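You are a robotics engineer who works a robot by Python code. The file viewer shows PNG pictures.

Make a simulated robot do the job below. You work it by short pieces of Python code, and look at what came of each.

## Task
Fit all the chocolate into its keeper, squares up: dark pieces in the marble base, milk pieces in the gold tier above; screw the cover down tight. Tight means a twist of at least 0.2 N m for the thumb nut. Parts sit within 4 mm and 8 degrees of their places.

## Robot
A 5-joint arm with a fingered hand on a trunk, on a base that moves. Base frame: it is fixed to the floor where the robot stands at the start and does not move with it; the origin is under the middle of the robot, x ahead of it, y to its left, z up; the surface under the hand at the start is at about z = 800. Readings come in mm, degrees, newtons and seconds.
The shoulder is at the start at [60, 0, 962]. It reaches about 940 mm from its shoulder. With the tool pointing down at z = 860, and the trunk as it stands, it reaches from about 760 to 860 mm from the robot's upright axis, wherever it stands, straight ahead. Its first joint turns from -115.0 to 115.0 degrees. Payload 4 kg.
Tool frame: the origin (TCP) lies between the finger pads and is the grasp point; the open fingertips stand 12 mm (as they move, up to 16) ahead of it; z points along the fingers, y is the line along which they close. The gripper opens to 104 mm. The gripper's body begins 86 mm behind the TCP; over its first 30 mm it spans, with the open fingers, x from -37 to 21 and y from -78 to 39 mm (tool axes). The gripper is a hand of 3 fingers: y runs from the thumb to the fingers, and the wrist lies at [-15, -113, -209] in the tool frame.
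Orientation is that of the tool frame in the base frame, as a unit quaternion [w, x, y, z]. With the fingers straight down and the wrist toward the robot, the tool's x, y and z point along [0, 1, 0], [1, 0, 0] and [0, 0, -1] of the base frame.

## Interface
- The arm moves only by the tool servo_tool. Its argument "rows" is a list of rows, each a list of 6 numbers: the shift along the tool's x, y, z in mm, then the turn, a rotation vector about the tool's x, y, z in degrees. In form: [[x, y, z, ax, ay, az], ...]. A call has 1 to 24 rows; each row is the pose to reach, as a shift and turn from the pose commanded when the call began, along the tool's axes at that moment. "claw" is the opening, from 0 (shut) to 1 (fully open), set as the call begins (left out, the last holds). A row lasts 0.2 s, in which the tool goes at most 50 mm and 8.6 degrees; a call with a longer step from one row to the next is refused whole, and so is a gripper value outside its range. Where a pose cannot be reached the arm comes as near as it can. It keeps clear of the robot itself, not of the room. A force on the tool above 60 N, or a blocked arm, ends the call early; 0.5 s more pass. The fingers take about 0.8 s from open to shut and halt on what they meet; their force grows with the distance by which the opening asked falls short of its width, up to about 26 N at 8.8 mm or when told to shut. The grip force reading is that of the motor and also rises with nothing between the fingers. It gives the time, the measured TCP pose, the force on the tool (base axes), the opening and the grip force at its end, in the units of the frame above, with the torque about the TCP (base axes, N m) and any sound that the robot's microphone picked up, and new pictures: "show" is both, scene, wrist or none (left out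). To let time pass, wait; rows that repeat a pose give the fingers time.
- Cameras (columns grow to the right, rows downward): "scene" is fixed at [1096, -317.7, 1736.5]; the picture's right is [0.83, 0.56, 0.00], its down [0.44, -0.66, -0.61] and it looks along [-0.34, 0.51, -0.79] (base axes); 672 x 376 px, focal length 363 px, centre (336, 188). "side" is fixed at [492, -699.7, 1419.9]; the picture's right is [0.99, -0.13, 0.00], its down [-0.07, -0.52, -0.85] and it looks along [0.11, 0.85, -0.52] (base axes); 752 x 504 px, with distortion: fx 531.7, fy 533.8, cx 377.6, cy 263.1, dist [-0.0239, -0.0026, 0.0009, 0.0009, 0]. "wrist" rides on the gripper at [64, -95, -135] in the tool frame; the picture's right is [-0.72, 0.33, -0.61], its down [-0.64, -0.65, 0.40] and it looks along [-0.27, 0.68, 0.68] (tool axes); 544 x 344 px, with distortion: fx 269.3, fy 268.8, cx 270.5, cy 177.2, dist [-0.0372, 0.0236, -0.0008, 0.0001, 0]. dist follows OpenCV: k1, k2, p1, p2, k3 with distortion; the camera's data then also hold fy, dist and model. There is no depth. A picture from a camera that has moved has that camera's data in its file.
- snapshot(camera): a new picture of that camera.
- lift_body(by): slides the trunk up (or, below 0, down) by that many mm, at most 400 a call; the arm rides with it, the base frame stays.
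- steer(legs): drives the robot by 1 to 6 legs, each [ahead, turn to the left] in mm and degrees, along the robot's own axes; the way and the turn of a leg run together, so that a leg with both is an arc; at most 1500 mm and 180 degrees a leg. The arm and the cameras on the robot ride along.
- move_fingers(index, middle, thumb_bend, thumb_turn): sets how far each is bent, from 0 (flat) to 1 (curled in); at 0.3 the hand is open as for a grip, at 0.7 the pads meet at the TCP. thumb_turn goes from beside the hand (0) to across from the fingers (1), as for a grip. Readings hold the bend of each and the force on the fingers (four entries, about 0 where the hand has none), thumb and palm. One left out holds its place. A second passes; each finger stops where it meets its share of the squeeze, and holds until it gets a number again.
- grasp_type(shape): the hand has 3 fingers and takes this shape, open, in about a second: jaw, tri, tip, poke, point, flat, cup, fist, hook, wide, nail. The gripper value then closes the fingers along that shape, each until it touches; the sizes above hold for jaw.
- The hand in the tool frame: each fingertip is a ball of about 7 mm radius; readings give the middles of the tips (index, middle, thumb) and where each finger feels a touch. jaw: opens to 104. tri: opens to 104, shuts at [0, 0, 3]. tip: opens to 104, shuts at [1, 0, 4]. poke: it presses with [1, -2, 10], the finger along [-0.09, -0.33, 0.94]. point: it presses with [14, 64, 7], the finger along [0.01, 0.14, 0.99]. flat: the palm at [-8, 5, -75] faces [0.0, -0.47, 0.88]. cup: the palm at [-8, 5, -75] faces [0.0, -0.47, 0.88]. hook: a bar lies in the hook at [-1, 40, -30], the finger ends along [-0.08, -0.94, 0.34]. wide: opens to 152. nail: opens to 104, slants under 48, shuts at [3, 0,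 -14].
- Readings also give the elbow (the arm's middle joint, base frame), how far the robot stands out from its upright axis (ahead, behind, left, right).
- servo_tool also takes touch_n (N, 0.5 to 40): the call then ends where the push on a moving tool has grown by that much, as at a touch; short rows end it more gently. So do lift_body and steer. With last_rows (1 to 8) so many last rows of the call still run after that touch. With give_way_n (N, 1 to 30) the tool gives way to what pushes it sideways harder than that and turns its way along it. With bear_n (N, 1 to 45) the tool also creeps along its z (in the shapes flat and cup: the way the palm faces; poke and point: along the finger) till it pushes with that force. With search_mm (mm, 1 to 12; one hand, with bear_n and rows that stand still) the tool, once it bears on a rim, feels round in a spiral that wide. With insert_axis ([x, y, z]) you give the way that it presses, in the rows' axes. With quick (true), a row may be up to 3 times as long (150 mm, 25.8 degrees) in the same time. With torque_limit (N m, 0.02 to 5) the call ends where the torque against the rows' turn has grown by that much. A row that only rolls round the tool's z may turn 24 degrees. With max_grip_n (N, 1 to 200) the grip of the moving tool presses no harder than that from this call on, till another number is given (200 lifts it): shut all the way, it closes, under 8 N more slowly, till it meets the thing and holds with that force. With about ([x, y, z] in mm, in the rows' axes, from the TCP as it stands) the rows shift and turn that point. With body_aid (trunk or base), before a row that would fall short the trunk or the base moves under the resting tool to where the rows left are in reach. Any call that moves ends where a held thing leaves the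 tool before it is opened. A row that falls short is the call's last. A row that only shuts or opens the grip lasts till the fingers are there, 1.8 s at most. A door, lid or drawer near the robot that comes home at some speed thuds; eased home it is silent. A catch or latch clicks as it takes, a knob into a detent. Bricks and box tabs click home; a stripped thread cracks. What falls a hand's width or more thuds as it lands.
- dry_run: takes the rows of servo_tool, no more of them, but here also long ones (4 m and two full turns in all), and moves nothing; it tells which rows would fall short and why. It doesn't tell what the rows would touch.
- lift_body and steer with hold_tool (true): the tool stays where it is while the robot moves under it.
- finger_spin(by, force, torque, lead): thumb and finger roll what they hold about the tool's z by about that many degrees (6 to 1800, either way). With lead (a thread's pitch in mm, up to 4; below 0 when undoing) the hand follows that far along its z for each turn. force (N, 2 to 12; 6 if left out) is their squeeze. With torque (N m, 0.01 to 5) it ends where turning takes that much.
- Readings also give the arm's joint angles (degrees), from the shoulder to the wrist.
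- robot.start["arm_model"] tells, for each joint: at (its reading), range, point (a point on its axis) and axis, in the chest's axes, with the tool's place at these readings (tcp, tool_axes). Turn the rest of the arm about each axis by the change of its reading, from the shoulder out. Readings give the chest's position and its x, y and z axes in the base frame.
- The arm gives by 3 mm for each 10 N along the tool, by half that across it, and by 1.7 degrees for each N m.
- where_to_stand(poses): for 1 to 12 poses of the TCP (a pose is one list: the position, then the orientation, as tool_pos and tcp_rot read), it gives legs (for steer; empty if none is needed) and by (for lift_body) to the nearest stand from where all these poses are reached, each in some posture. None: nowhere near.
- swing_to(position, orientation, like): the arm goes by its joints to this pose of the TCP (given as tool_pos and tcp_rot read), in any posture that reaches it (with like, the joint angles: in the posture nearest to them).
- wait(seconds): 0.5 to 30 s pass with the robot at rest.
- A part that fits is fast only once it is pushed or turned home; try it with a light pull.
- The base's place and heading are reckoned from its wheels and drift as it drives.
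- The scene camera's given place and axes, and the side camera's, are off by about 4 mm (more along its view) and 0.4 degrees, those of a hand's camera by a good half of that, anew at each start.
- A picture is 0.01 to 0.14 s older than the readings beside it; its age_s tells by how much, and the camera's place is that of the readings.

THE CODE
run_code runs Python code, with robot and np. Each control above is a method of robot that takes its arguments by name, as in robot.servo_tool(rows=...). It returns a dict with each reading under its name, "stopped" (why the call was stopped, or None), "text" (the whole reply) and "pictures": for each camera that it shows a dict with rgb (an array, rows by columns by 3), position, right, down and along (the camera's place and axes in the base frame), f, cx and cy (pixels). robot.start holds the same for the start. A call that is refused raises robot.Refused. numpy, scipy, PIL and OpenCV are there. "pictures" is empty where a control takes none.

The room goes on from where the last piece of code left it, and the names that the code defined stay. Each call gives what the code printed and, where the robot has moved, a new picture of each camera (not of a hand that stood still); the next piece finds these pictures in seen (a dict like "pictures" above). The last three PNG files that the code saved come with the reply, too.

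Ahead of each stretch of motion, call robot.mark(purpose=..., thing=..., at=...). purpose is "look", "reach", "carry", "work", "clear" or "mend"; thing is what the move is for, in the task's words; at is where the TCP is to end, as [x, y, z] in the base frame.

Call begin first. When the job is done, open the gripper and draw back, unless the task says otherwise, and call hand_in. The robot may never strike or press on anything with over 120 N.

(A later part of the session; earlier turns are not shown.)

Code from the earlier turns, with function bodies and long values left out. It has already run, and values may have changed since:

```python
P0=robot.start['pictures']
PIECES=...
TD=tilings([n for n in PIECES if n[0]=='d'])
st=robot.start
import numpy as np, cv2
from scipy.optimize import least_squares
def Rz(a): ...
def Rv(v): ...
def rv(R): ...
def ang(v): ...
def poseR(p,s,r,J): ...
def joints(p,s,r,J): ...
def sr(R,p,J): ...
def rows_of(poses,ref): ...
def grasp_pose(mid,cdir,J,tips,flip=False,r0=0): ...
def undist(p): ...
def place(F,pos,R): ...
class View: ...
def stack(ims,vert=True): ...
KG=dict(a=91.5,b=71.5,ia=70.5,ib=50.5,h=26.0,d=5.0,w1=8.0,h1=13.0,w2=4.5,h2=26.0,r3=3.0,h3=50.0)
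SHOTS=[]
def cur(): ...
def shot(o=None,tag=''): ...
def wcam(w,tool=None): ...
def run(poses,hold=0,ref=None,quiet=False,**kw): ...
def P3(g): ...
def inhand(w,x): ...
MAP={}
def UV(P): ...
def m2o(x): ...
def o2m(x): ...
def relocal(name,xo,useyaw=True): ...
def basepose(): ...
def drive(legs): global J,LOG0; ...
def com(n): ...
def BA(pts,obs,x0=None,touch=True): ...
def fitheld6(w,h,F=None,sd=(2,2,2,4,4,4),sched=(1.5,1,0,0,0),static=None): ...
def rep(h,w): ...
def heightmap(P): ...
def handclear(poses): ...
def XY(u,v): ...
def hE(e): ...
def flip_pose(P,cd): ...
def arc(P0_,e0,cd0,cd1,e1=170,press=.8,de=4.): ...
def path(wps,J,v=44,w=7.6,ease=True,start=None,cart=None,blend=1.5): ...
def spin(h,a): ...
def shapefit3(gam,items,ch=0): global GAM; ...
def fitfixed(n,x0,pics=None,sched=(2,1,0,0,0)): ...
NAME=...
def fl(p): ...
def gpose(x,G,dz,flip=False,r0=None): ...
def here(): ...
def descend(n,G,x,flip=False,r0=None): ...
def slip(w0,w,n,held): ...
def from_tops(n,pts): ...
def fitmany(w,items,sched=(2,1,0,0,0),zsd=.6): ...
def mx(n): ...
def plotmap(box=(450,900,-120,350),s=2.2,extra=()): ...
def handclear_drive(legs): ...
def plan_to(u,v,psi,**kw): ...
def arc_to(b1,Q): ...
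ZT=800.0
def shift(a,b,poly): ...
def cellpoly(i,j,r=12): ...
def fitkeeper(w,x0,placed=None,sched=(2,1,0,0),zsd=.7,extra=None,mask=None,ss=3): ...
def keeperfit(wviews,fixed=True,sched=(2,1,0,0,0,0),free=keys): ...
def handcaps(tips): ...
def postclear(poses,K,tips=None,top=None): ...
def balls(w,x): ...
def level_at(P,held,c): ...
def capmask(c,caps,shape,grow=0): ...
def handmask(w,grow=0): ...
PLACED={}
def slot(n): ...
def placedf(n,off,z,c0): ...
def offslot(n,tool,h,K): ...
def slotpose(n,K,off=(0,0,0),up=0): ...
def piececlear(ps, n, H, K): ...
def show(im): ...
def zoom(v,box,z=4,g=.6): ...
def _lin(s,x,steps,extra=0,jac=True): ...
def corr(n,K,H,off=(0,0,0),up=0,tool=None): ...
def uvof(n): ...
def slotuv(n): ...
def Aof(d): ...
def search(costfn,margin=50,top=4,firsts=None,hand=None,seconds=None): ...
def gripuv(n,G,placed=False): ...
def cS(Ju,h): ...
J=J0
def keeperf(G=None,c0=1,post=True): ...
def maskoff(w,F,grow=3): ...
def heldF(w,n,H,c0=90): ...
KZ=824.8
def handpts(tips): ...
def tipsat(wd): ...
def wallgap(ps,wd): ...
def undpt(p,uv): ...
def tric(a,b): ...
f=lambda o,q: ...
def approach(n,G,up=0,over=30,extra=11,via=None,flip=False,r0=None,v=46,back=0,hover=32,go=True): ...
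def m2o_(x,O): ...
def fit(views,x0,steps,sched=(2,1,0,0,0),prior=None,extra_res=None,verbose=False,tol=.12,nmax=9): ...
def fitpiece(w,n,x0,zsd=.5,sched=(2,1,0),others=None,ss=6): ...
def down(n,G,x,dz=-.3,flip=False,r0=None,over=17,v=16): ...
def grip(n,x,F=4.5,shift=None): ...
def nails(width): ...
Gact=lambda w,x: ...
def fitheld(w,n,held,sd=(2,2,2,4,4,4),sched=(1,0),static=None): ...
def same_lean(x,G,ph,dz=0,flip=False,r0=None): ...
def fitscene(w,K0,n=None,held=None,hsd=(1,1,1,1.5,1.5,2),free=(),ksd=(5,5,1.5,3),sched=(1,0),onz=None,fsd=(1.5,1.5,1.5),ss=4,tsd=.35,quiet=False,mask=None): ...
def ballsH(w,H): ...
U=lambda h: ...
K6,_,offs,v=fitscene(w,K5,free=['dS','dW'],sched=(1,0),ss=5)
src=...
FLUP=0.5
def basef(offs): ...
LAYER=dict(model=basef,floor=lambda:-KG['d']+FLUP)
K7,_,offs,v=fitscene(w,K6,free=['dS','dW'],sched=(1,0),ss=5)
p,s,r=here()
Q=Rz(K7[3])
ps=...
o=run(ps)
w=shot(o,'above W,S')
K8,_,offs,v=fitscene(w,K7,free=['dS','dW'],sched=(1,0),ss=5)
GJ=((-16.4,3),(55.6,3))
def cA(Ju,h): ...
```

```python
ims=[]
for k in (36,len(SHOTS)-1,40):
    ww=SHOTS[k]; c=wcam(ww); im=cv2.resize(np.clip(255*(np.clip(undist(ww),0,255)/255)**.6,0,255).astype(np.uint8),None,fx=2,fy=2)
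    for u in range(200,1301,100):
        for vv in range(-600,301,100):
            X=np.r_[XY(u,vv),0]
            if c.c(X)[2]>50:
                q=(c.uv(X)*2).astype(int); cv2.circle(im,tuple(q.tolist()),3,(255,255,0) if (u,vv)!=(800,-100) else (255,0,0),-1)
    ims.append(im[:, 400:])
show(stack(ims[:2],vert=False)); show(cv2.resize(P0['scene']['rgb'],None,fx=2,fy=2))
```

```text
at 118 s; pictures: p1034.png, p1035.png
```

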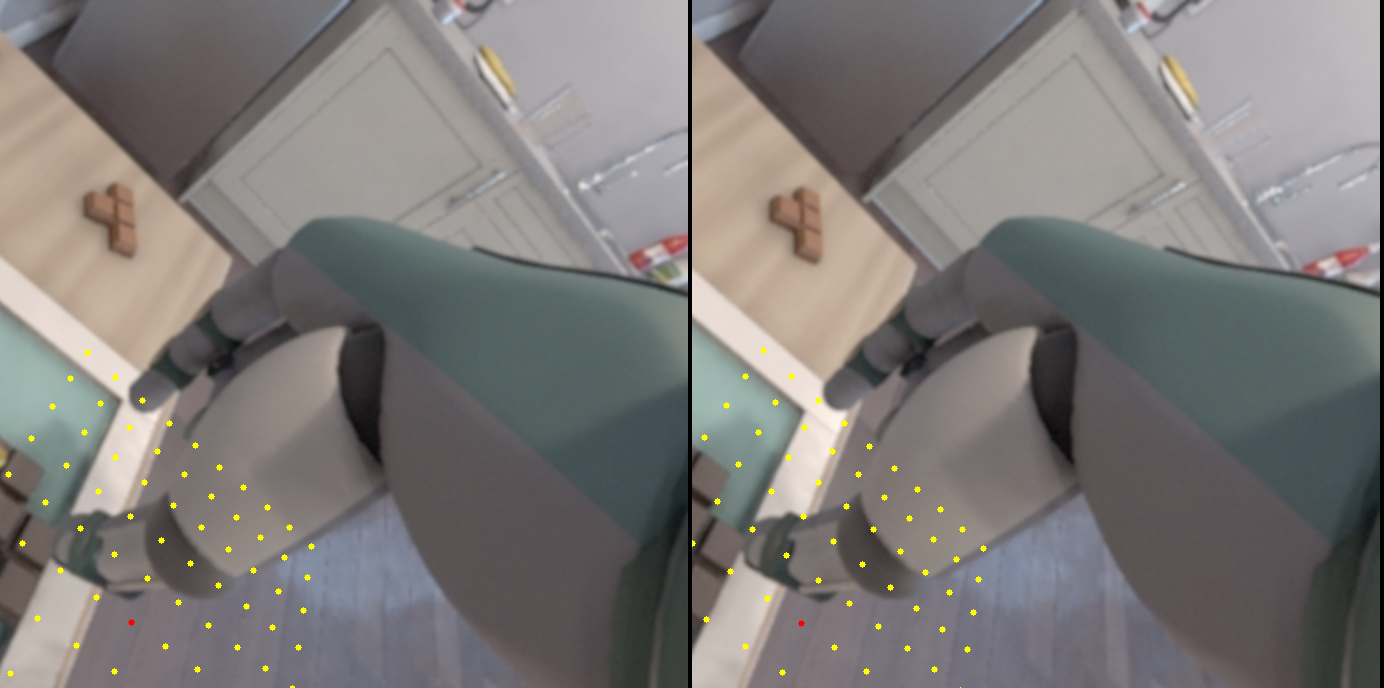

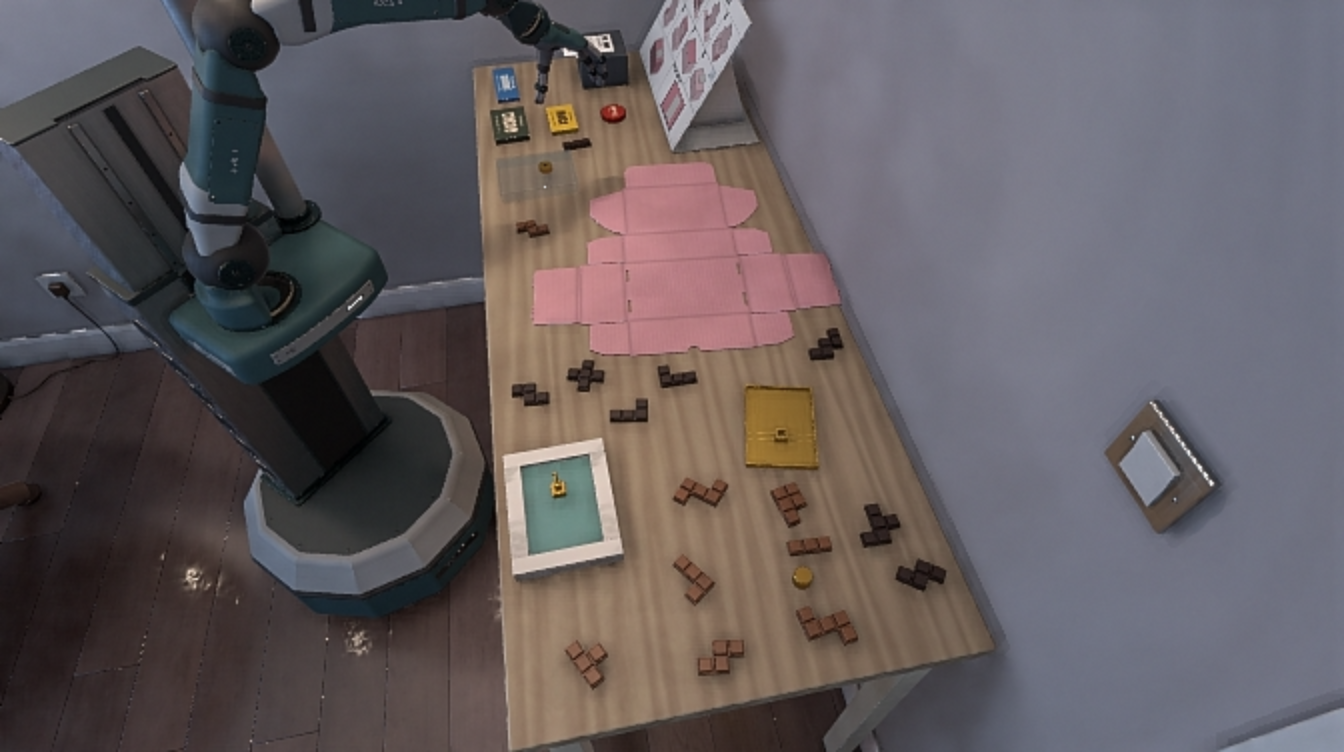

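```python
legs=[[-250.0,70.0],[-480.0,16.0]]; print(handclear_drive(legs))
m=m2o(MAP['dJ']); robot.mark(purpose='reach',thing=NAME['dJ'],at=fl(np.r_[m[:2]+(Rz(m[2])@[20,3,0])[:2],812]))
o=drive(legs); print(UV(o2m(np.r_[J[:2],0])),basepose(),here(),UV(o2m(np.r_[cur()[0][:2],0])))
w=shot(None,'after drive')
Kn=np.r_[m2o(MAP['K'])[:2],KZ,m2o(MAP['K'])[2]]; print(wcam(w).uv(Kn[:3]))
```

```text
((89.7, 'pose', 23, 'part', 9), 22.7, [[489.0, 471.0], [380.0, 576.0], [231.0, 600.0], [377.0, 483.0], [538.0, 387.0]])
t=123.8 drove [[-250.0, 70.0], [-480.0, 16.0]] stopped None base [397.7, -442.0, 118.3] w 46.8 grip 0.0
[526.15113646 -10.50175189] [ 390.2025098  -434.66278913  117.36046839] (array([ 648.6, -103.9,  903.5]), np.float64(142.15124742387593), -1.1641211148478452) [530.03671797 389.92616701]
[225.22738302 147.78064941]
at 124 s; pictures: scene, wrist, side
```

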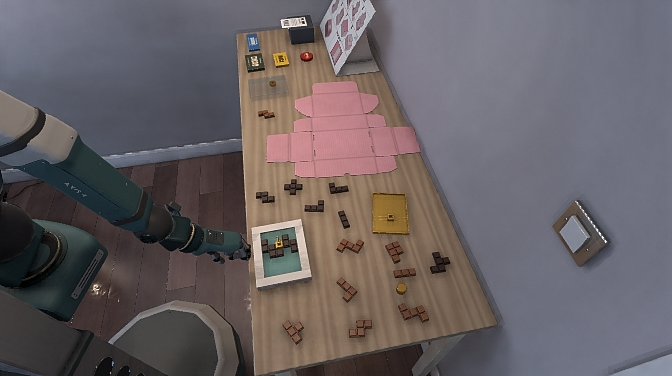

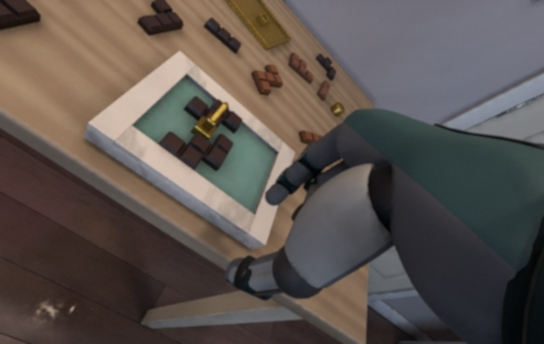

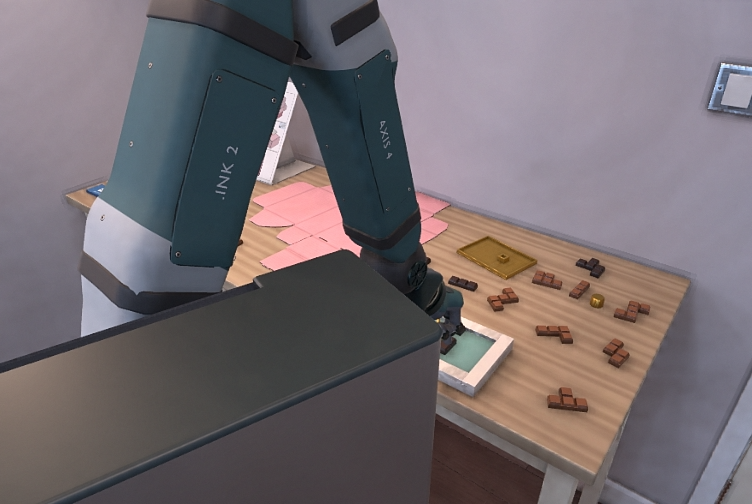

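```python
def findK(w,Kn,rng=12,step=6):
    cam=wcam(w); best=[]; F=LAYER['model'](PLACED)
    fn=lambda x:(cam,place(F,x[:3],Rz(x[3]))); v=View(fn,Kn,handmask(w),sig=.9,ss=2,near=3,margin=25)
    for dx in np.arange(-rng,rng+1,step):
        for dy in np.arange(-rng,rng+1,step):
            x=Kn+[dx,dy,0,0]; v.lin0(x,[0]*4,3,jac=False); best.append((v.rms,x))
    best.sort(key=lambda t:t[0]); x,sd=fit([v],best[0][1],[.4,.4,.5,.3],sched=(3,2),prior=(Kn,[20,20,.7,3]),nmax=1); return x
K1=findK(w,Kn); K1,_,offs,v=fitscene(w,K1,free=['dS','dW'],ss=6,sched=(1,0)); show(v.pic(2)); print(Kn); relocal('K',K1[[0,1,3]]); print(UV(o2m(np.r_[J[:2],0])))
xs=slotpose('dJ',K1)
for r0 in (165,-165):
    g,wd,ph=gpose(xs,GJ,0,flip=True,r0=r0); print(g,ph,joints(*g,J),np.linalg.norm((g[0]-J)[:2]))
m=m2o(MAP['dJ']); x=np.r_[m[:2],ZT,m[2]]; g,wd,ph=gpose(x,GJ,0); print(g,ph,joints(*g,J),np.linalg.norm((g[0]-J)[:2]))
```

```text
fit still moving 0.95
pocket [692.84   7.24 825.06 -41.24] lean [-0.27 -0.07] rms 3.7
  dS [ 0.57 -1.16  0.5 ] sd [0.06 0.05 0.13]
  dW [ 4.94 -1.16 -0.09] sd [0.08 0.06 0.14]
[697.93501832  -0.99939041 824.8        -43.16046839]
[518.38418339 -13.95701842]
(array([662.83304301,  60.33976017, 830.40370388]), np.float64(218.5127871292634), np.float64(193.03396218438596)) 8.177144999590062 [ 58.86924748  74.23923127  47.13764303  97.13591283 193.03396218] 537.3368869246499
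(array([662.83304301,  60.33976017, 830.40370388]), np.float64(218.5127871292634), np.float64(-166.96603781561404)) 8.177144999590057 [  58.86924748   74.23923127   47.13764303   97.13591283 -166.96603782] 537.3368869246499
(array([687.95715484, 293.52787257, 811.78532354]), np.float64(140.39101313020367), np.float64(20.506223555975055)) 12.8016434371586 [62.66721446 69.56851322 61.14338643  9.67911348 20.50622356] 753.3325558632654
at 124 s; pictures: p1036.png
```

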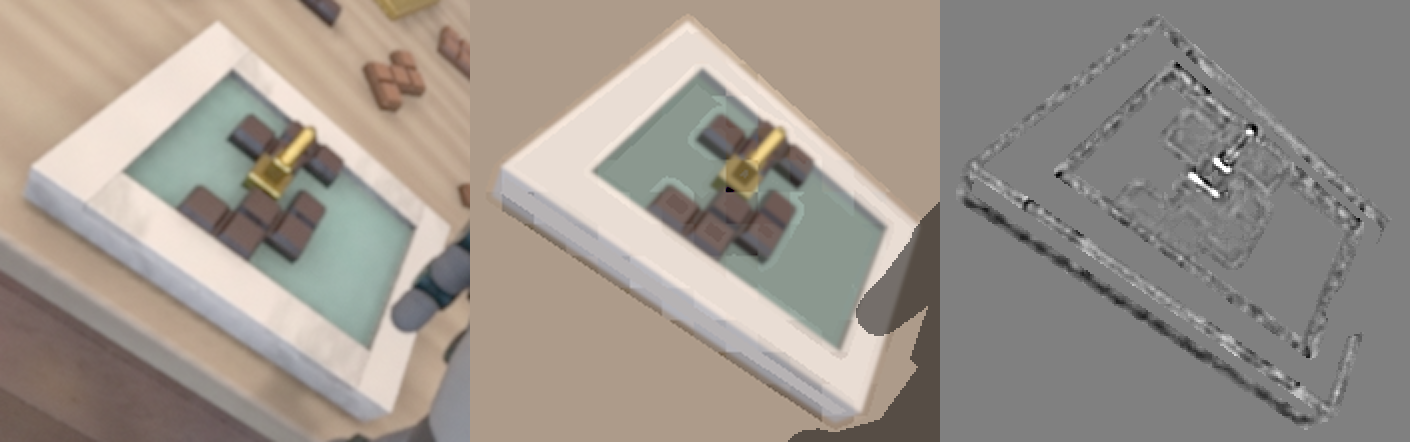

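```python
src='''
FLUP=0.1
def gpose(x,G,dz,flip=False,r0=None,dth=0.,pitch=0.):
    """G: thumb and index ball centres on the piece (mm, its own axes); dz: nails above its underside; dth: thumb nail that much higher than the index nail"""
    t,i=[np.r_[a[0],a[1],0.] for a in G]; Rp=Rz(x[3]); mid=x[:3]+Rp@(t+i)/2+[0,0,dz]; wd=np.linalg.norm(i-t)-12.8; ph=0.; ax=np.zeros(3); r=(-165 if flip else 0) if r0 is None else r0
    for k in range(3):
        tn=abs(np.tan(ph)); N=([0.2,wd/2+6.0,11.7+4*tn],[0.0,-wd/2-6.8,11.5+6*tn+dth])
        # the ball centres, not the nail tips, stay on the line
        g=grasp_pose(mid+ax*(7.8+5*tn)*np.sin(ph),ang(Rp@(i-t)),J,N,flip=flip,r0=r); r=g[2]
        R=poseR(*g,J)[0]; ph=np.arcsin(R[2,0]); ax=R@[1,0,0]; ax[2]=0; ax/=np.linalg.norm(ax)
    return g,wd,np.degrees(ph)
def Know(): m=m2o(MAP['K']); return np.r_[m[:2],KZ,m[2]]
def same_lean(x,G,ph,flip=False,r0=None):
    c=np.r_[np.mean(G,0)[:2],0]; M=x[:3]+Rz(x[3])@c; f=lambda a:np.r_[M-Rz(a)@c,a]; a=x[3]
    for k in range(6):
        e=gpose(f(a),G,0,flip,r0)[2]-ph; d=(gpose(f(a+.5),G,0,flip,r0)[2]-ph-e)/.5; a-=np.clip(e/d,-15,15)
    return f(a)
def twistrows(x,x2,G,dz=.6,dzend=-.9,step=4.5,flip=False,r0=None,dth=-.6):
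    n=max(1,int(np.ceil(abs(x2[3]-x[3])/step))); c=np.r_[np.mean(G,0)[:2],0]; M0=x[:3]+Rz(x[3])@c; M1=x2[:3]+Rz(x2[3])@c; ps=[]
    for k in range(1,n+1):
        t=k/n; a=x[3]+t*(x2[3]-x[3]); g=gpose(np.r_[M0+t*(M1-M0)-Rz(a)@c,a],G,dz if k<n else (dz+dzend)/2,flip,r0,dth*t)[0]; r0=g[2]; ps.append(P3(g))
    g=gpose(x2,G,dzend,flip,r0,dth)[0]; return ps+[P3(g)]
'''
exec(src); open('kin.py','a').write(src)
PLACED['dS']=np.array([.7,-.6,.5]); PLACED['dW']=np.array([5,-.7,0.]); KZ=825.0
w,x1,v=approach('dJ',GJ,over=18,extra=12,via=[(np.r_[m2o(np.r_[XY(400,520),0])[:2],900],142,8)]); print(m2o(MAP['dJ'])); show(v.pic(4))
```

```text
tilt 12.4 joints [62.7 66.  61.8 13.6 20.2] r 754
11 rows, clear (40.7, 'pose', 8, 'part', 9) wall 776.4
t=127.1 at [689.6 292.6 845.9] rd-cmd [array([ 1.3, -1. ,  2. ]), array([ 2.3, -1.6,  1.7])] [ 0.02 -0.14 -0.12] F [0.3, -0.4, 1.3] w 73.2 grip 0.1
fit still moving 2.72
dJ fit [674.52 277.12 799.74  46.91] sd [0.07 0.05 0.17 0.09] rms 1.4
[675.90847197 277.61112813  46.75585995]
at 127 s; pictures: scene, wrist, side, p1037.png
```

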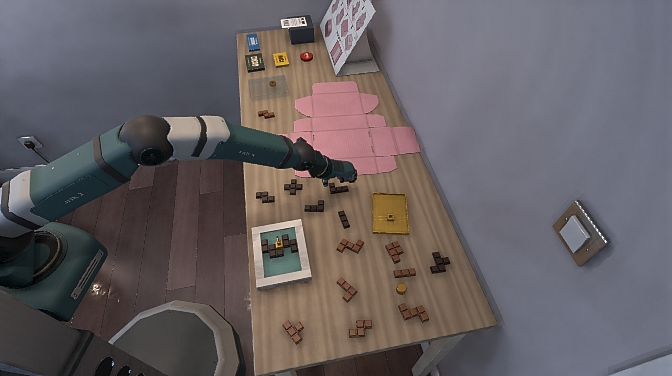

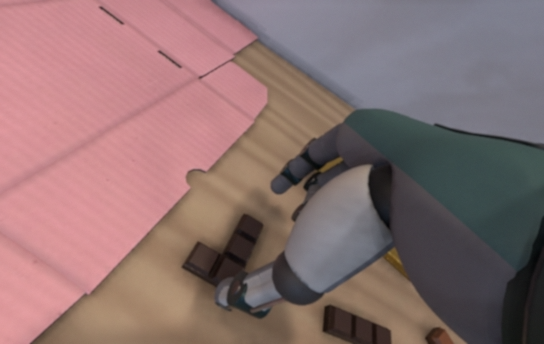

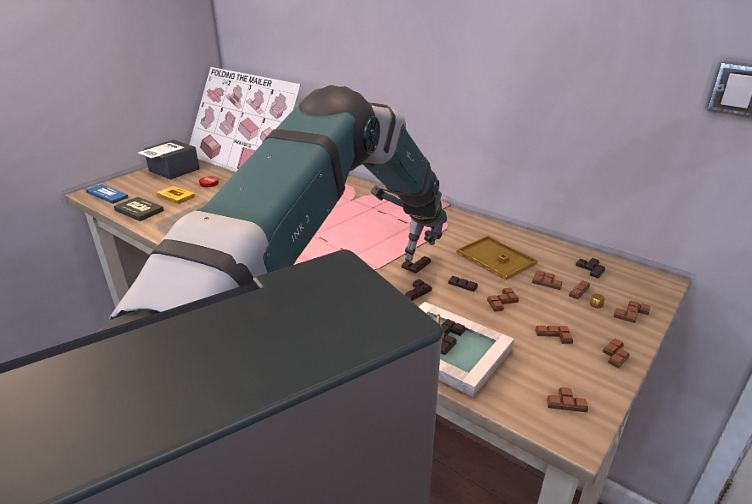

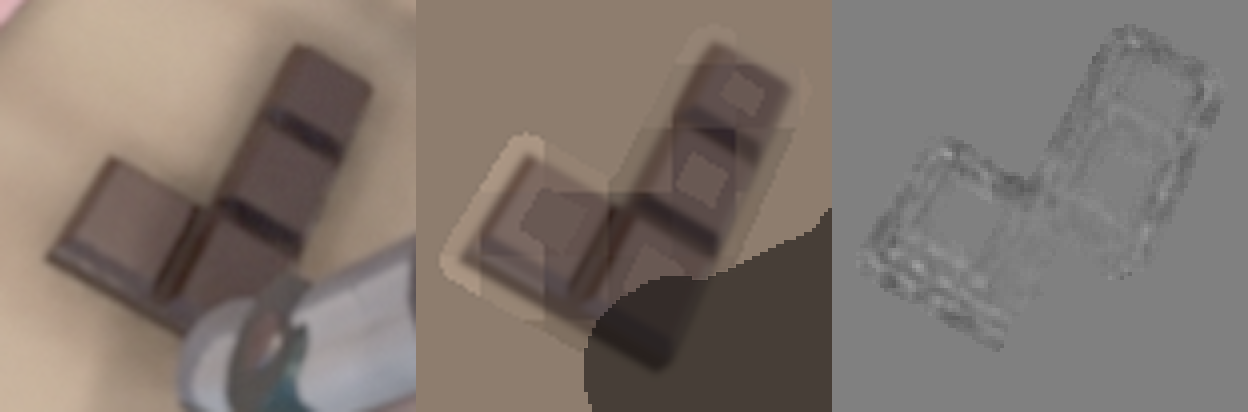

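```python
s_=open('vis.py').read(); i_=s_.rfind('def fit(views'); j_=s_.find('return x,sd',i_)+len('return x,sd'); exec(s_[i_:j_].replace("if ex==0 and mx>.4","if ex==0 and mx>.8 and nmax>1"))
w,x2,v=down('dJ',GJ,x1,dz=.2)
b=balls(w,x2); d=np.r_[np.mean(GJ,0)-(b[0][:2]+b[1][:2])/2,0]; print('shift',d,st['force'],st.get('touch'))
assert abs(d).max()<3
w,x3,v,H=grip('dJ',x2,shift=Rz(x2[3])@(d*[.5,1,0]) if abs(d).max()>1.2 else None); show(v.pic(4))
```

```text
t=128.2 at [686.7 293.4 811.5] rd-cmd [array([-0.3,  0.4, -1.8]), array([ 0.2,  0.6, -1.5])] [ 0.08  0.07 -0.05] F [-0.3, -0.6, 1.7] w 73.2 grip 0.0
['touch: [-, -, [-6.0, -49.2, 11.2]]']
dJ fit [674.73 276.63 799.31  46.93] sd [0.07 0.05 0.14 0.08] rms 1.4
tilt 12.4 balls on piece [array([-24.5,   3.5,   9.3]), array([63. ,  3.7,  7.5])] want ((-16.4, 3), (55.6, 3))
shift [ 0.35 -0.6   0.  ] [-0.3, -0.6, 1.7] [None, None, [-6.0, -49.2, 11.2]]
t=129.1 at [686.6 293.4 811.2] rd-cmd [array([-0.4, -0. , -0.9]), array([ 0.1,  0. , -0.6])] [-0.01  0.03 -0.01] F [-1.8, -0.2, 0.7] w 57.4 grip 2.2
['mean force: [-0.54, -0.45, 1.34]', 'touch: [[0.4, 25.5, 5.1], -, [-3.4, -39.1, 7.2]]']
t=129.8 at [686.8 293.4 811.1] rd-cmd [array([ 0.2, -0. , -0.4]), array([ 0.7,  0.2, -0.1])] [ 0.05 -0.01 -0.01] F [-0.1, 0.5, 1.2] w 54.5 grip 4.2
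['mean force: [0.14, -0.21, 1.59]', 'touch: [[-1.2, 27.4, 4.7], -, [-0.9, -35.1, 5.1]]']
dJ fit [672.4  274.71 799.11  47.18] sd [0.06 0.04 0.11 0.09] rms 1.3
balls on piece [array([-15.7,   3.2,   8.9]), array([53.7,  3.1,  8.2])] [5.1, 0.0, 0.1, 0.0, 5.0, 0.0]
at 130 s; pictures: scene, wrist, side, p1038.png
```

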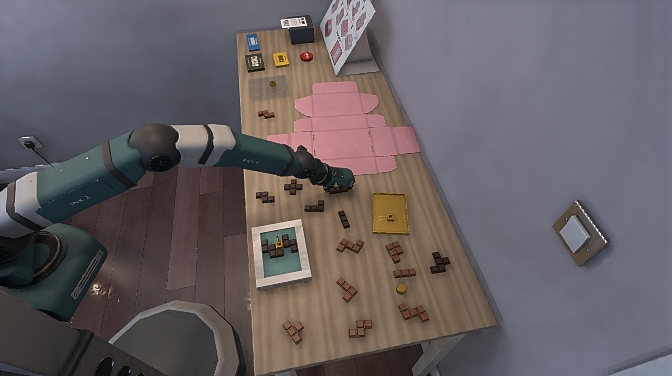

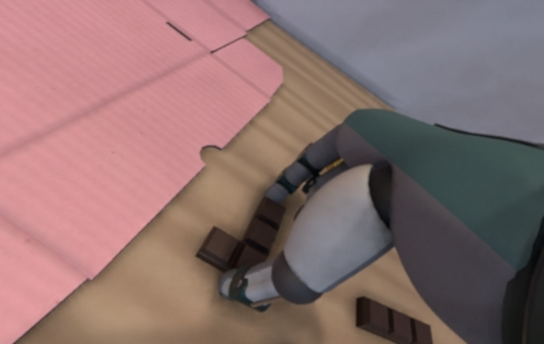

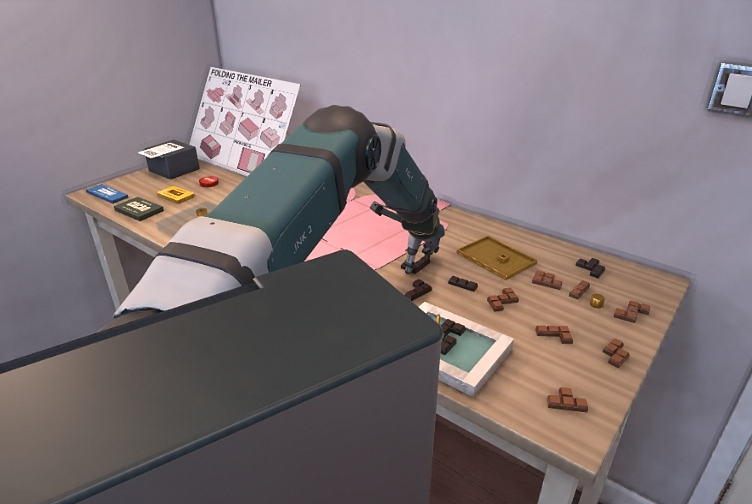

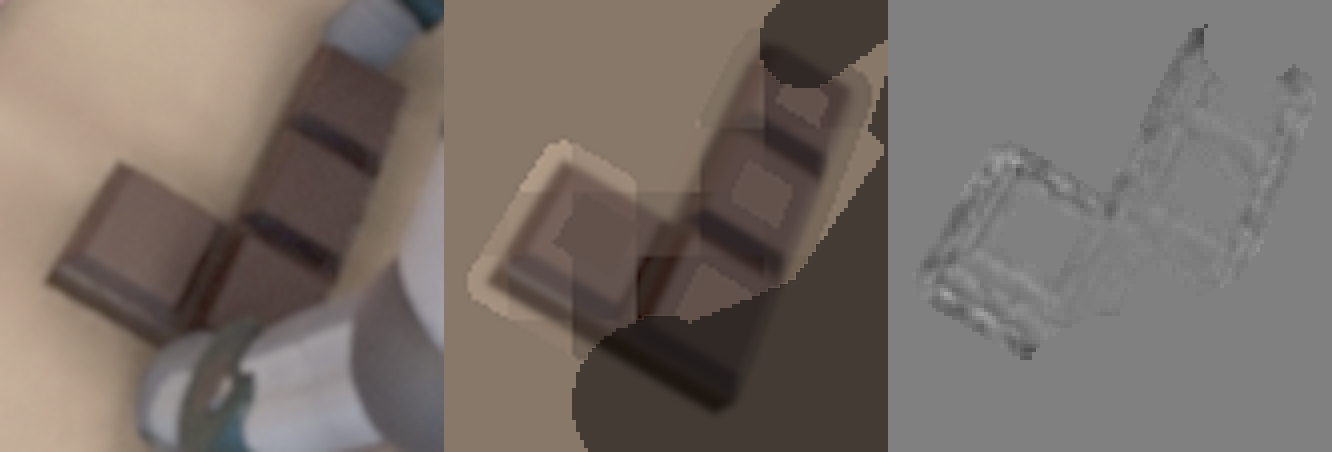

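```python
K1=Know(); G=Gact(w,x3); phs=gpose(slotpose('dJ',K1),G,0,flip=True)[2]; xt=same_lean(x3,G,phs); print(phs,xt,x3)
tw=twistrows(x3,xt,G,dz=.3,dzend=-.3,dth=-.5)
c=np.r_[np.mean(G,0),0]; M=K1[:3]+Rz(K1[3])@[42,62+3.7,0]; xr=same_lean(np.r_[M-Rz(xt[3])@c,xt[3]],G,phs); g,_,ph=gpose(xr,G,-.3,dth=-.5)
p0,R0=tw[-1]; s0,r0,_,_=sr(R0,p0,J); U=lambda h:(g[0]+[0,0,h],g[1],g[2])
ps=tw+[P3((p0+[0,0,4],s0,r0))]+path([(np.r_[p0[:2]+(g[0]-p0)[:2]*.08,850],s0,r0),U(16),U(4)],J,v=44,blend=.8,start=P3((p0+[0,0,4],s0,r0)))+[P3(U(.8))]
print(len(ps),handclear(ps[3:]),[q[0].round().tolist() for q in ps])
robot.mark(purpose='carry',thing=NAME['dJ'],at=fl(g[0]))
o=run(ps); w=shot(o,'rim dJ'); del MAP['dJ']
Hl=inhand(w,xr)+(com('dJ'),); Hl=(Hl[0]+(H[0]+H[1]@c-Hl[0]-Hl[1]@c),Hl[1],Hl[2])
K2,H1,_,v=fitscene(w,K1,'dJ',Hl,hsd=(2,2,2,4,3,4),sched=(2,1,0),ss=5); show(v.pic(3)); print(o['finger forces'])
```

```text
7.877332270039465 [674.1051165  273.70574162 799.10507726  53.06860268] [672.39905052 274.70922604 799.10507726  47.1776609 ]
14 (12.0, 'pose', 0, 'part', 9) [[684.0, 291.0, 812.0], [684.0, 291.0, 811.0], [684.0, 291.0, 811.0], [684.0, 291.0, 815.0], [687.0, 281.0, 831.0], [697.0, 249.0, 849.0], [709.0, 212.0, 851.0], [721.0, 174.0, 851.0], [733.0, 137.0, 851.0], [745.0, 100.0, 852.0], [757.0, 62.0, 852.0], [767.0, 34.0, 851.0], [768.0, 29.0, 841.0], [768.0, 29.0, 837.0]]
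t=133.0 at [768.9  27.9 839.4] rd-cmd [array([ 0.7, -0.1,  2.5]), array([ 0.9, -1.8,  2.9])] [-0.11  0.22 -0.19] F [-1.0, 0.3, 4.7] w 54.5 grip 4.3
['touch: [[-0.1, 26.4, 3.9], -, [0.4, -32.9, 5.6]]']
pocket [693.46   6.37 824.64 -41.38] lean [-0.41 -0.03] rms 3.3
 held moved [ 0.07  1.86  0.01  8.47 -0.9  -0.83] sd [0.24 0.09 0.33 0.39 0.29 0.11]
 off slot (du,dv,dyaw,up,tilt u,v) [ 91.65  33.99 163.78   9.36  11.85  -3.48] balls [[-15.6, 3.0, 9.6], [53.8, 3.7, 8.0]]
[4.2, 0.0, 0.0, 0.0, 4.7, 0.0]
at 133 s; pictures: scene, wrist, side, p1039.png
```

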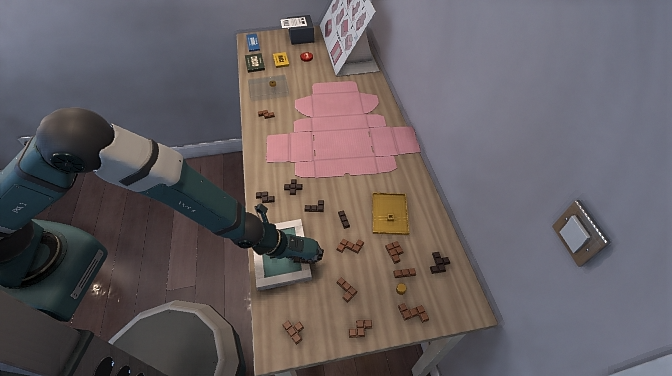

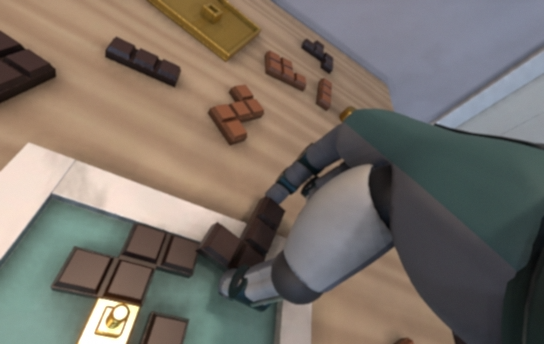

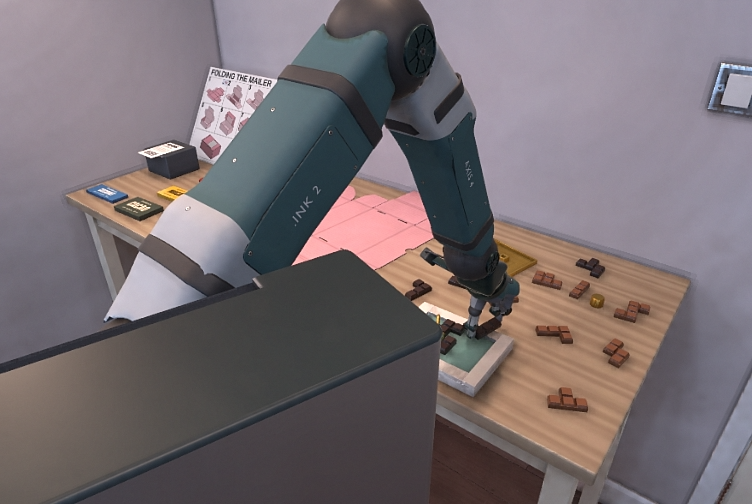

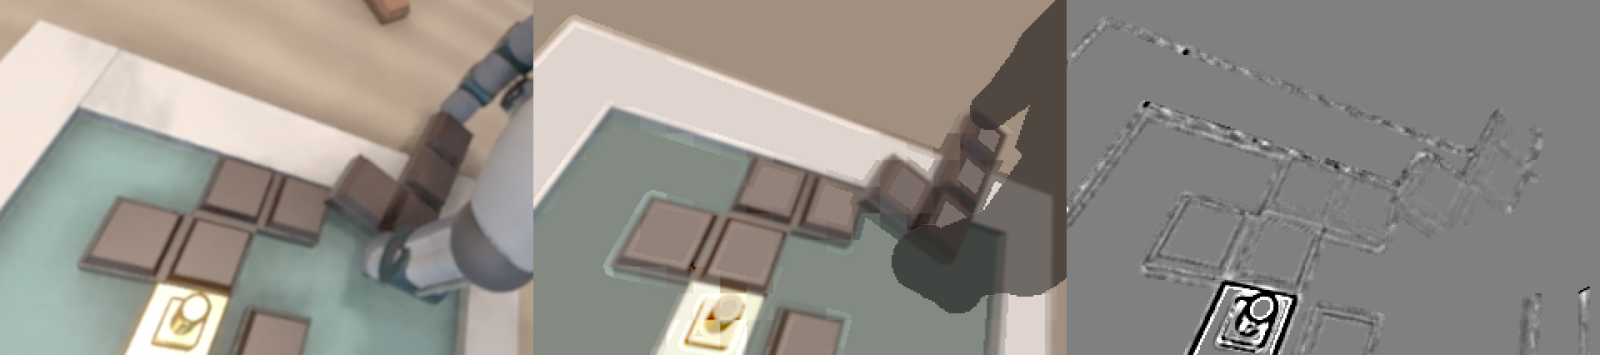

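```python
p,s,r=here(); Q=Rz(K2[3]); robot.mark(purpose='mend',thing=NAME['dJ'],at=fl(p+Q@[9,0,-2]))
o=run([P3((p+Q@[3,0,2.5],s,r)),P3((p+Q@[9,0,2.0],s,r)),P3((p+Q@[9,0,-.3],s,r))])
o=run([cur()],claw=66/104); w=shot(o,'J on rim')
p,R=w['tool']; xJ=np.r_[p+R@H1[0],ang(R@H1[1][:,0])]; xJ[2]=K2[2]; Hl=inhand(w,xJ)+(com('dJ'),)
K3,H2,offs,v=fitscene(w,K2,'dJ',Hl,hsd=(3,3,1,.3,.3,4),sched=(2,1,0),ss=5,onz=0,free=['dS']); show(v.pic(3))
```

```text
t=133.9 at [775.6  22.3 839.1] rd-cmd [array([ 0.4,  0.5, -0.4]), array([-0.8,  0.8,  0.2])] [-0.07 -0.01  0.11] F [0.3, -1.3, 4.3] w 53.4 grip 5.0
['touch: [[0.4, 25.6, 3.4], -, [-0.3, -34.0, 5.3]]']
t=136.6 at [775.6  22.3 839.2] rd-cmd [array([ 0.6,  0.1, -0.1]), array([-0.6,  0.3,  0.6])] [-0.05  0.01  0.04] F [-0.2, -0.1, 0.3] w 69.7 grip 0.2
['mean force: [0.13, -0.02, 0.32]']
pocket [692.96   6.39 824.2  -41.4 ] lean [-0.35 -0.29] rms 2.9
 held moved [ 0.05 -1.5  -0.37  0.16 -0.14  1.08] sd [0.08 0.05 0.1  0.23 0.15 0.12]
 off slot (du,dv,dyaw,up,tilt u,v) [102.09  34.24 164.48   6.71  -0.28  -0.68] balls [[-18.3, 4.2, 11.5], [63.7, 3.0, 10.5]]
  dS [-0.02 -0.36  0.68] sd [0.01 0.01 0.04]
at 137 s; pictures: scene, wrist, side, p1040.png
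```

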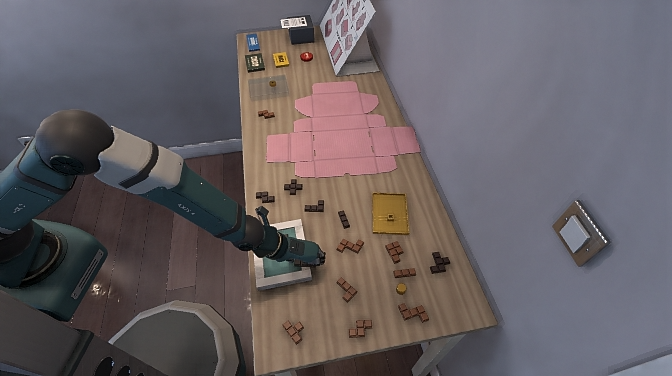

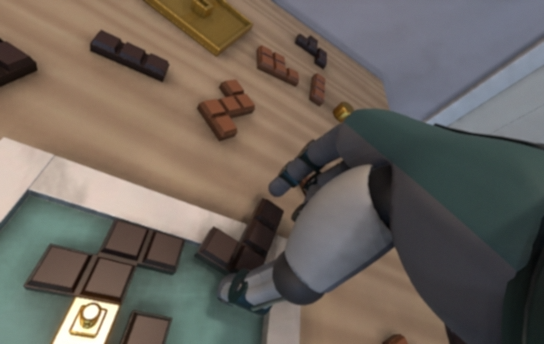

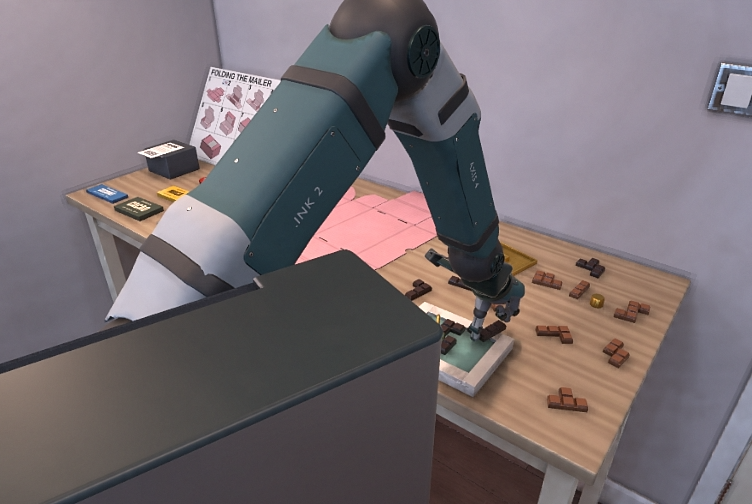

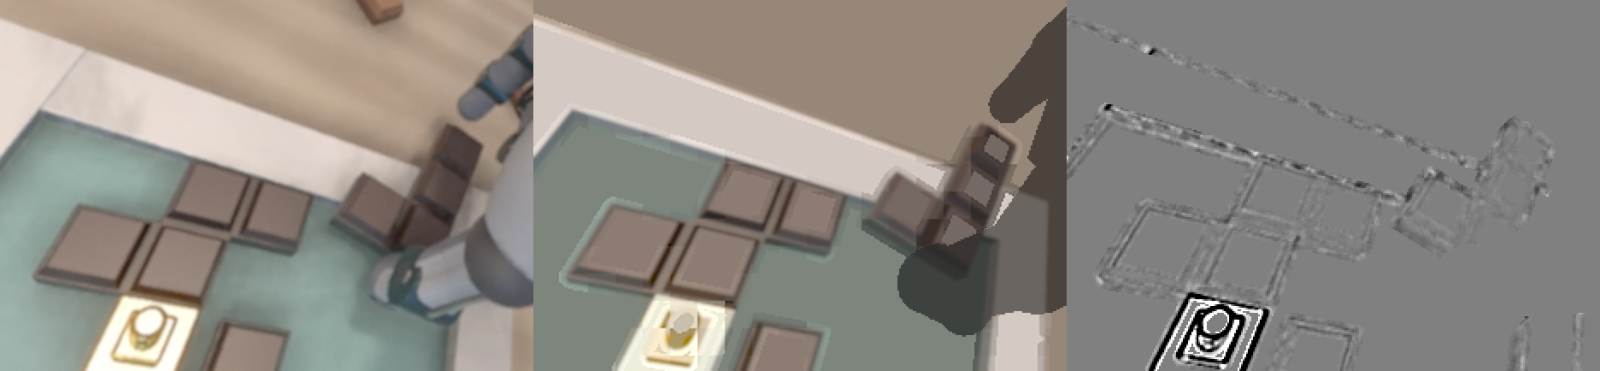

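```python
PLACED['dS']=np.array([.2,-.5,.6])
p,R=w['tool']; xJ=np.r_[p+R@H2[0],ang(R@H2[1][:,0])]; p,s,r=here()
P=P3((p+Rz(xJ[3])@[-2.2,-.3,-4.3],s-.4,r))
robot.mark(purpose='reach',thing=NAME['dJ'],at=fl(P[0]))
o=run([P]); o=run([cur()],claw=0,max_grip_n=5)
if o['finger_force']<3: o=run([cur()],claw=0,max_grip_n=5)
w=shot(o,'J deep'); Hl=inhand(w,xJ)+(com('dJ'),)
K4,H3,offs,v=fitscene(w,K3,'dJ',Hl,hsd=(3,3,1,1,1,3),sched=(2,1,0),ss=5,onz=0); show(v.pic(3)); print(o['finger forces'])
```

```text
t=137.1 at [774.3  21.1 834.6] rd-cmd [array([ 1.4,  1.8, -0.8]), array([ 1.3, -0.2, -1.1])] [-0.01 -0.04  0.03] F [-0.2, 0.5, 0.7] w 69.7 grip 0.1
t=138.2 at [774.5  21.2 834.4] rd-cmd [array([ 1. ,  1.5, -0.5]), array([ 0.9, -0.5, -0.9])] [-0.01 -0.02  0.02] F [-0.3, 0.4, 0.7] w 58.0 grip 4.9
['mean force: [-0.19, 0.04, -0.21]', 'touch: [[0.0, 29.0, 3.6], -, [-0.4, -30.1, 2.7]]']
pocket [693.13   6.43 825.75 -41.42] lean [-0.34 -0.05] rms 3.6
 held moved [ 2.27 -0.06  1.6   0.18  0.02 -0.23] sd [0.09 0.05 0.1  0.38 0.25 0.14]
 off slot (du,dv,dyaw,up,tilt u,v) [102.56  36.27 164.27   6.73   0.13  -0.5 ] balls [[-16.7, 4.3, 5.7], [55.2, 2.4, 3.9]]
[2.9, 0.0, 0.0, 0.0, 2.8, 0.1]
at 138 s; pictures: scene, wrist, side, p1041.png
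```

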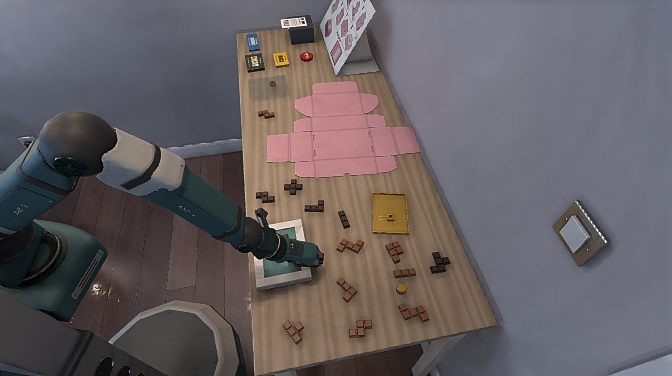

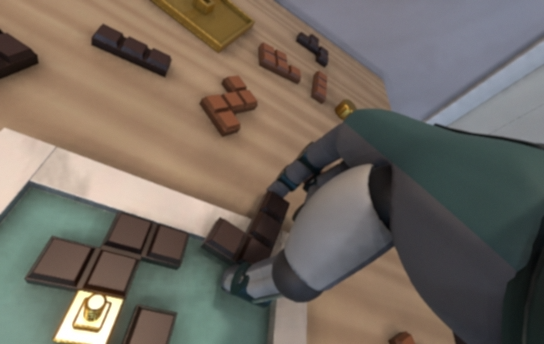

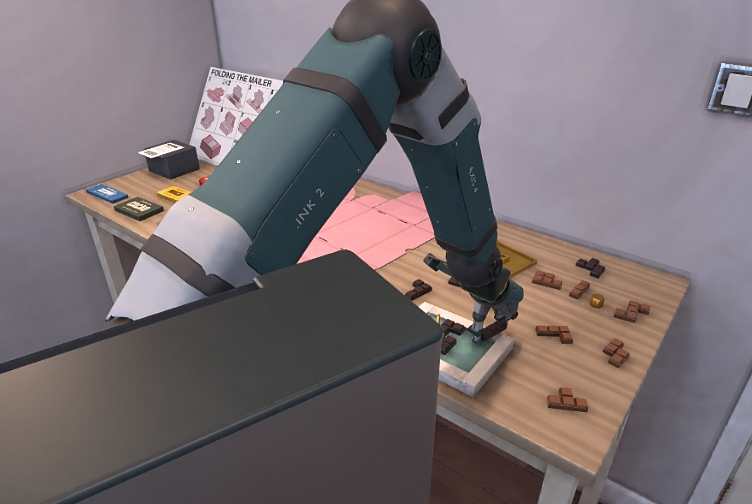

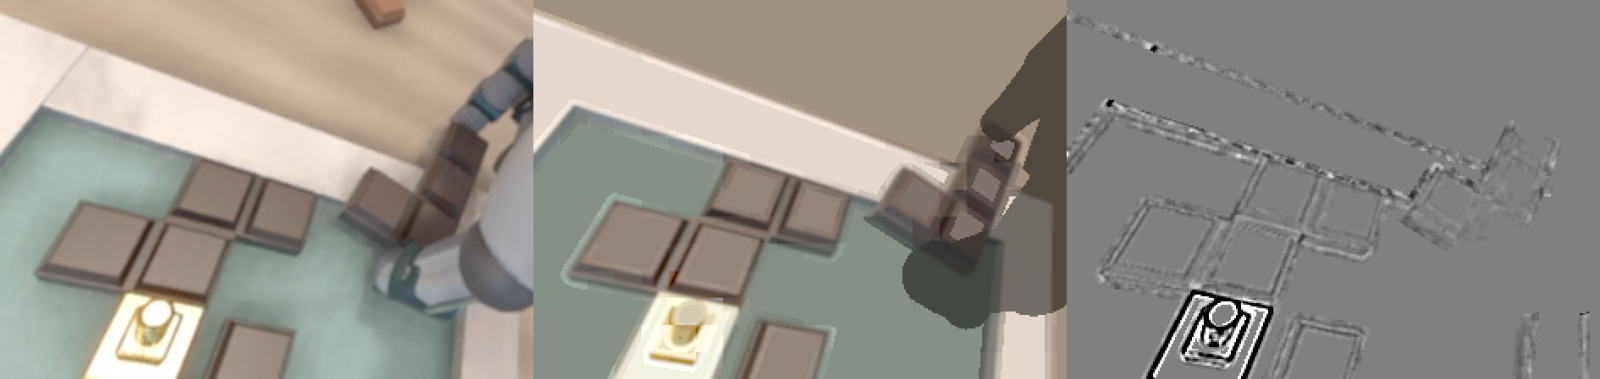

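```python
_hm=handmask
def scenemask(w):
    sat=(undist(w).max(2)>250).astype(np.uint8); sat=cv2.dilate(cv2.morphologyEx(sat,cv2.MORPH_OPEN,np.ones((3,3))),np.ones((11,11)))>0
    gold=undist(w); gold=(gold[...,0]>235)&(gold[...,1]>215)&(gold[...,2]<gold[...,1]-25)
    return handmask(w,.5)&~(cv2.dilate(gold.astype(np.uint8),np.ones((11,11)))>0)
K4,H3,offs,v=fitscene(w,K4,'dJ',H3,hsd=(2,2,1,1,1,3),sched=(1,0),ss=6,onz=0,mask=scenemask(w),free=['dS'],fsd=(.5,.5,.5))
K4[2]=825.0
def place2(n,K,H,off=(0,0,0),up=0,tilt=(0,0),g0=None,wy=6):
    """tool pose for the held piece over its place, leaning by tilt (about the pocket's u and v)"""
    x=slotpose(n,K,off,up); Q=Rz(K[3]); Rd=Q@Rv([tilt[0],tilt[1],0])@Q.T@Rz(x[3]); C=x[:3]+Rz(x[3])@H[2]
    if g0 is None: Rt=Rd@H[1].T; pt=C-Rt@(H[0]+H[1]@H[2]); s,r,_,_=sr(Rt,pt,J); g0=(pt,s,r)
    def f(q):
        R,_=poseR(q[:3],q[3],q[4],J); e=rv(R@H[1]@Rd.T)
        return np.r_[(q[:3]+R@(H[0]+H[1]@H[2])-C)*10,e[0],e[1],e[2]*wy]
    q=least_squares(f,np.r_[g0[0],g0[1],g0[2]]); return (q.x[:3],q.x[3],q.x[4]),(Q.T@(q.fun[3:]/[1,1,wy])).round(2)
g,e=place2('dJ',K4,H3,up=20,tilt=(3,0)); print(g,e,joints(*g,J))
p,s,r=here(); mid=np.r_[(p[:2]+g[0][:2])/2+(Rz(K4[3])@[0,25,0])[:2],895]
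ps=path([(p+[0,0,22],s,r),(np.r_[p[:2]*.8+mid[:2]*.2,890],s+(g[1]-s)*.15,r+(g[2]-r)*.15),(mid,(s+g[1])/2,(r+g[2])/2),(np.r_[g[0][:2],882],g[1],g[2]),g],J,v=30,w=8.2,blend=1.2)
print(len(ps),handclear(ps[2:-2]),postclear(ps,K4),piececlear(ps,'dJ',H3,K4))
rows=rows_of(ps,cur()); d=robot.dry_run(rows=rows[1::2][:24]+[rows[-1]]); print(d['text'][:900])
```

```text
pocket [693.2    6.31 825.72 -41.39] lean [-0.36 -0.15] rms 2.3
 held moved [-0.01  0.    0.02  0.1  -0.02  0.03] sd [0.08 0.04 0.09 0.27 0.17 0.09]
 off slot (du,dv,dyaw,up,tilt u,v) [102.47  36.28 164.27   6.77   0.12  -0.55] balls [[-16.7, 4.3, 5.7], [55.2, 2.4, 3.9]]
  dS [ 0.03 -0.38  0.74] sd [0.01 0.01 0.03]
(array([663.26947864,  59.2941326 , 846.6584967 ]), np.float64(215.15898418089293), np.float64(-166.70219156120322)) [-0.    0.02 -0.  ] [  58.78683487   68.45228977   54.83681915   91.86987526 -166.70219156]
29 (55.8, 'pose', 16, 'part', 9) (23.0, 'pose', 22, 'part', 4) (20.6, 22.0)
would fall short: row 13, 14, 15 (row 13: the arm can't take that pose from this posture; short by 13.0 mm and 344.0 degrees; another posture of the arm reaches the last pose; with body_aid the robot looks for a place from which the rows are in reach)
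fingertips at the last pose, as now bent (base frame): [[640.0, 33.0, 839.0], [653.0, 71.0, 893.0], [687.0, 86.0, 844.0]]
at 138 s; pictures: scene, wrist, side
```

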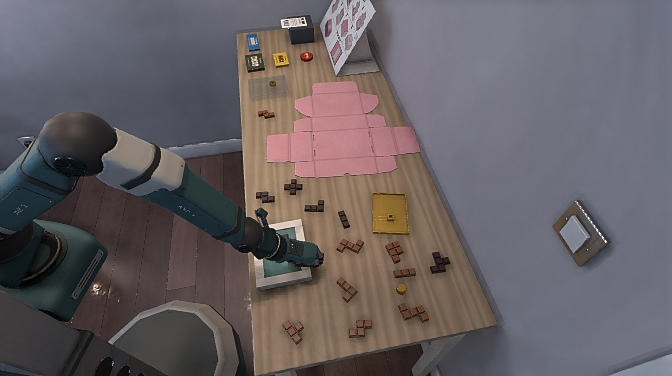

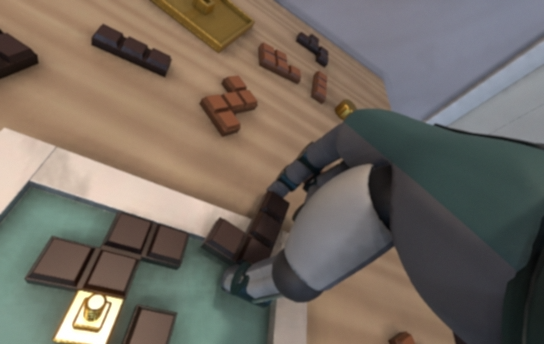

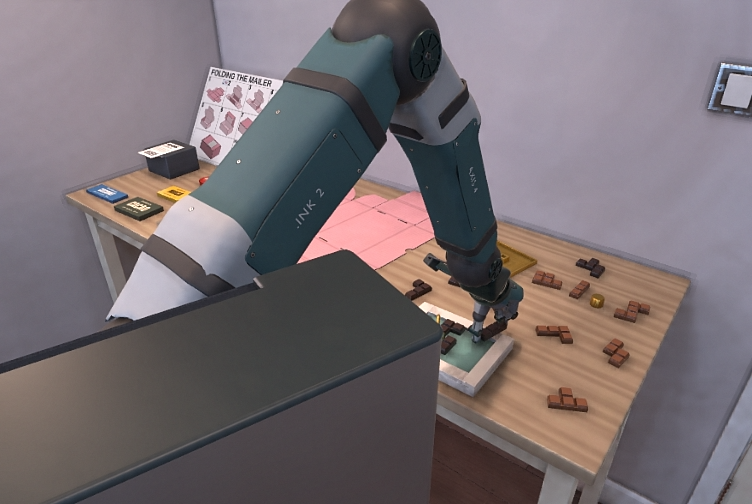

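```python
def unwrap_rows(rows):
    out=[]; last=np.zeros(3)
    for r_ in rows:
        a=np.array(r_[3:]); n=np.linalg.norm(a)
        if n>1:
            b=a*(n-360)/n
            if np.linalg.norm(b-last)<np.linalg.norm(a-last): a=b
        last=a; out.append(list(r_[:3])+[round(float(t),3) for t in a])
    return out
ur=unwrap_rows(rows); d=robot.dry_run(rows=ur[1::2][:24]+[ur[-1]]); print(d['text'][:900])
```

```text
every row is in reach
fingertips at the last pose, as now bent (base frame): [[640.0, 33.0, 839.0], [653.0, 71.0, 893.0], [687.0, 86.0, 844.0]]
at 138 s; pictures: scene, wrist, side
```

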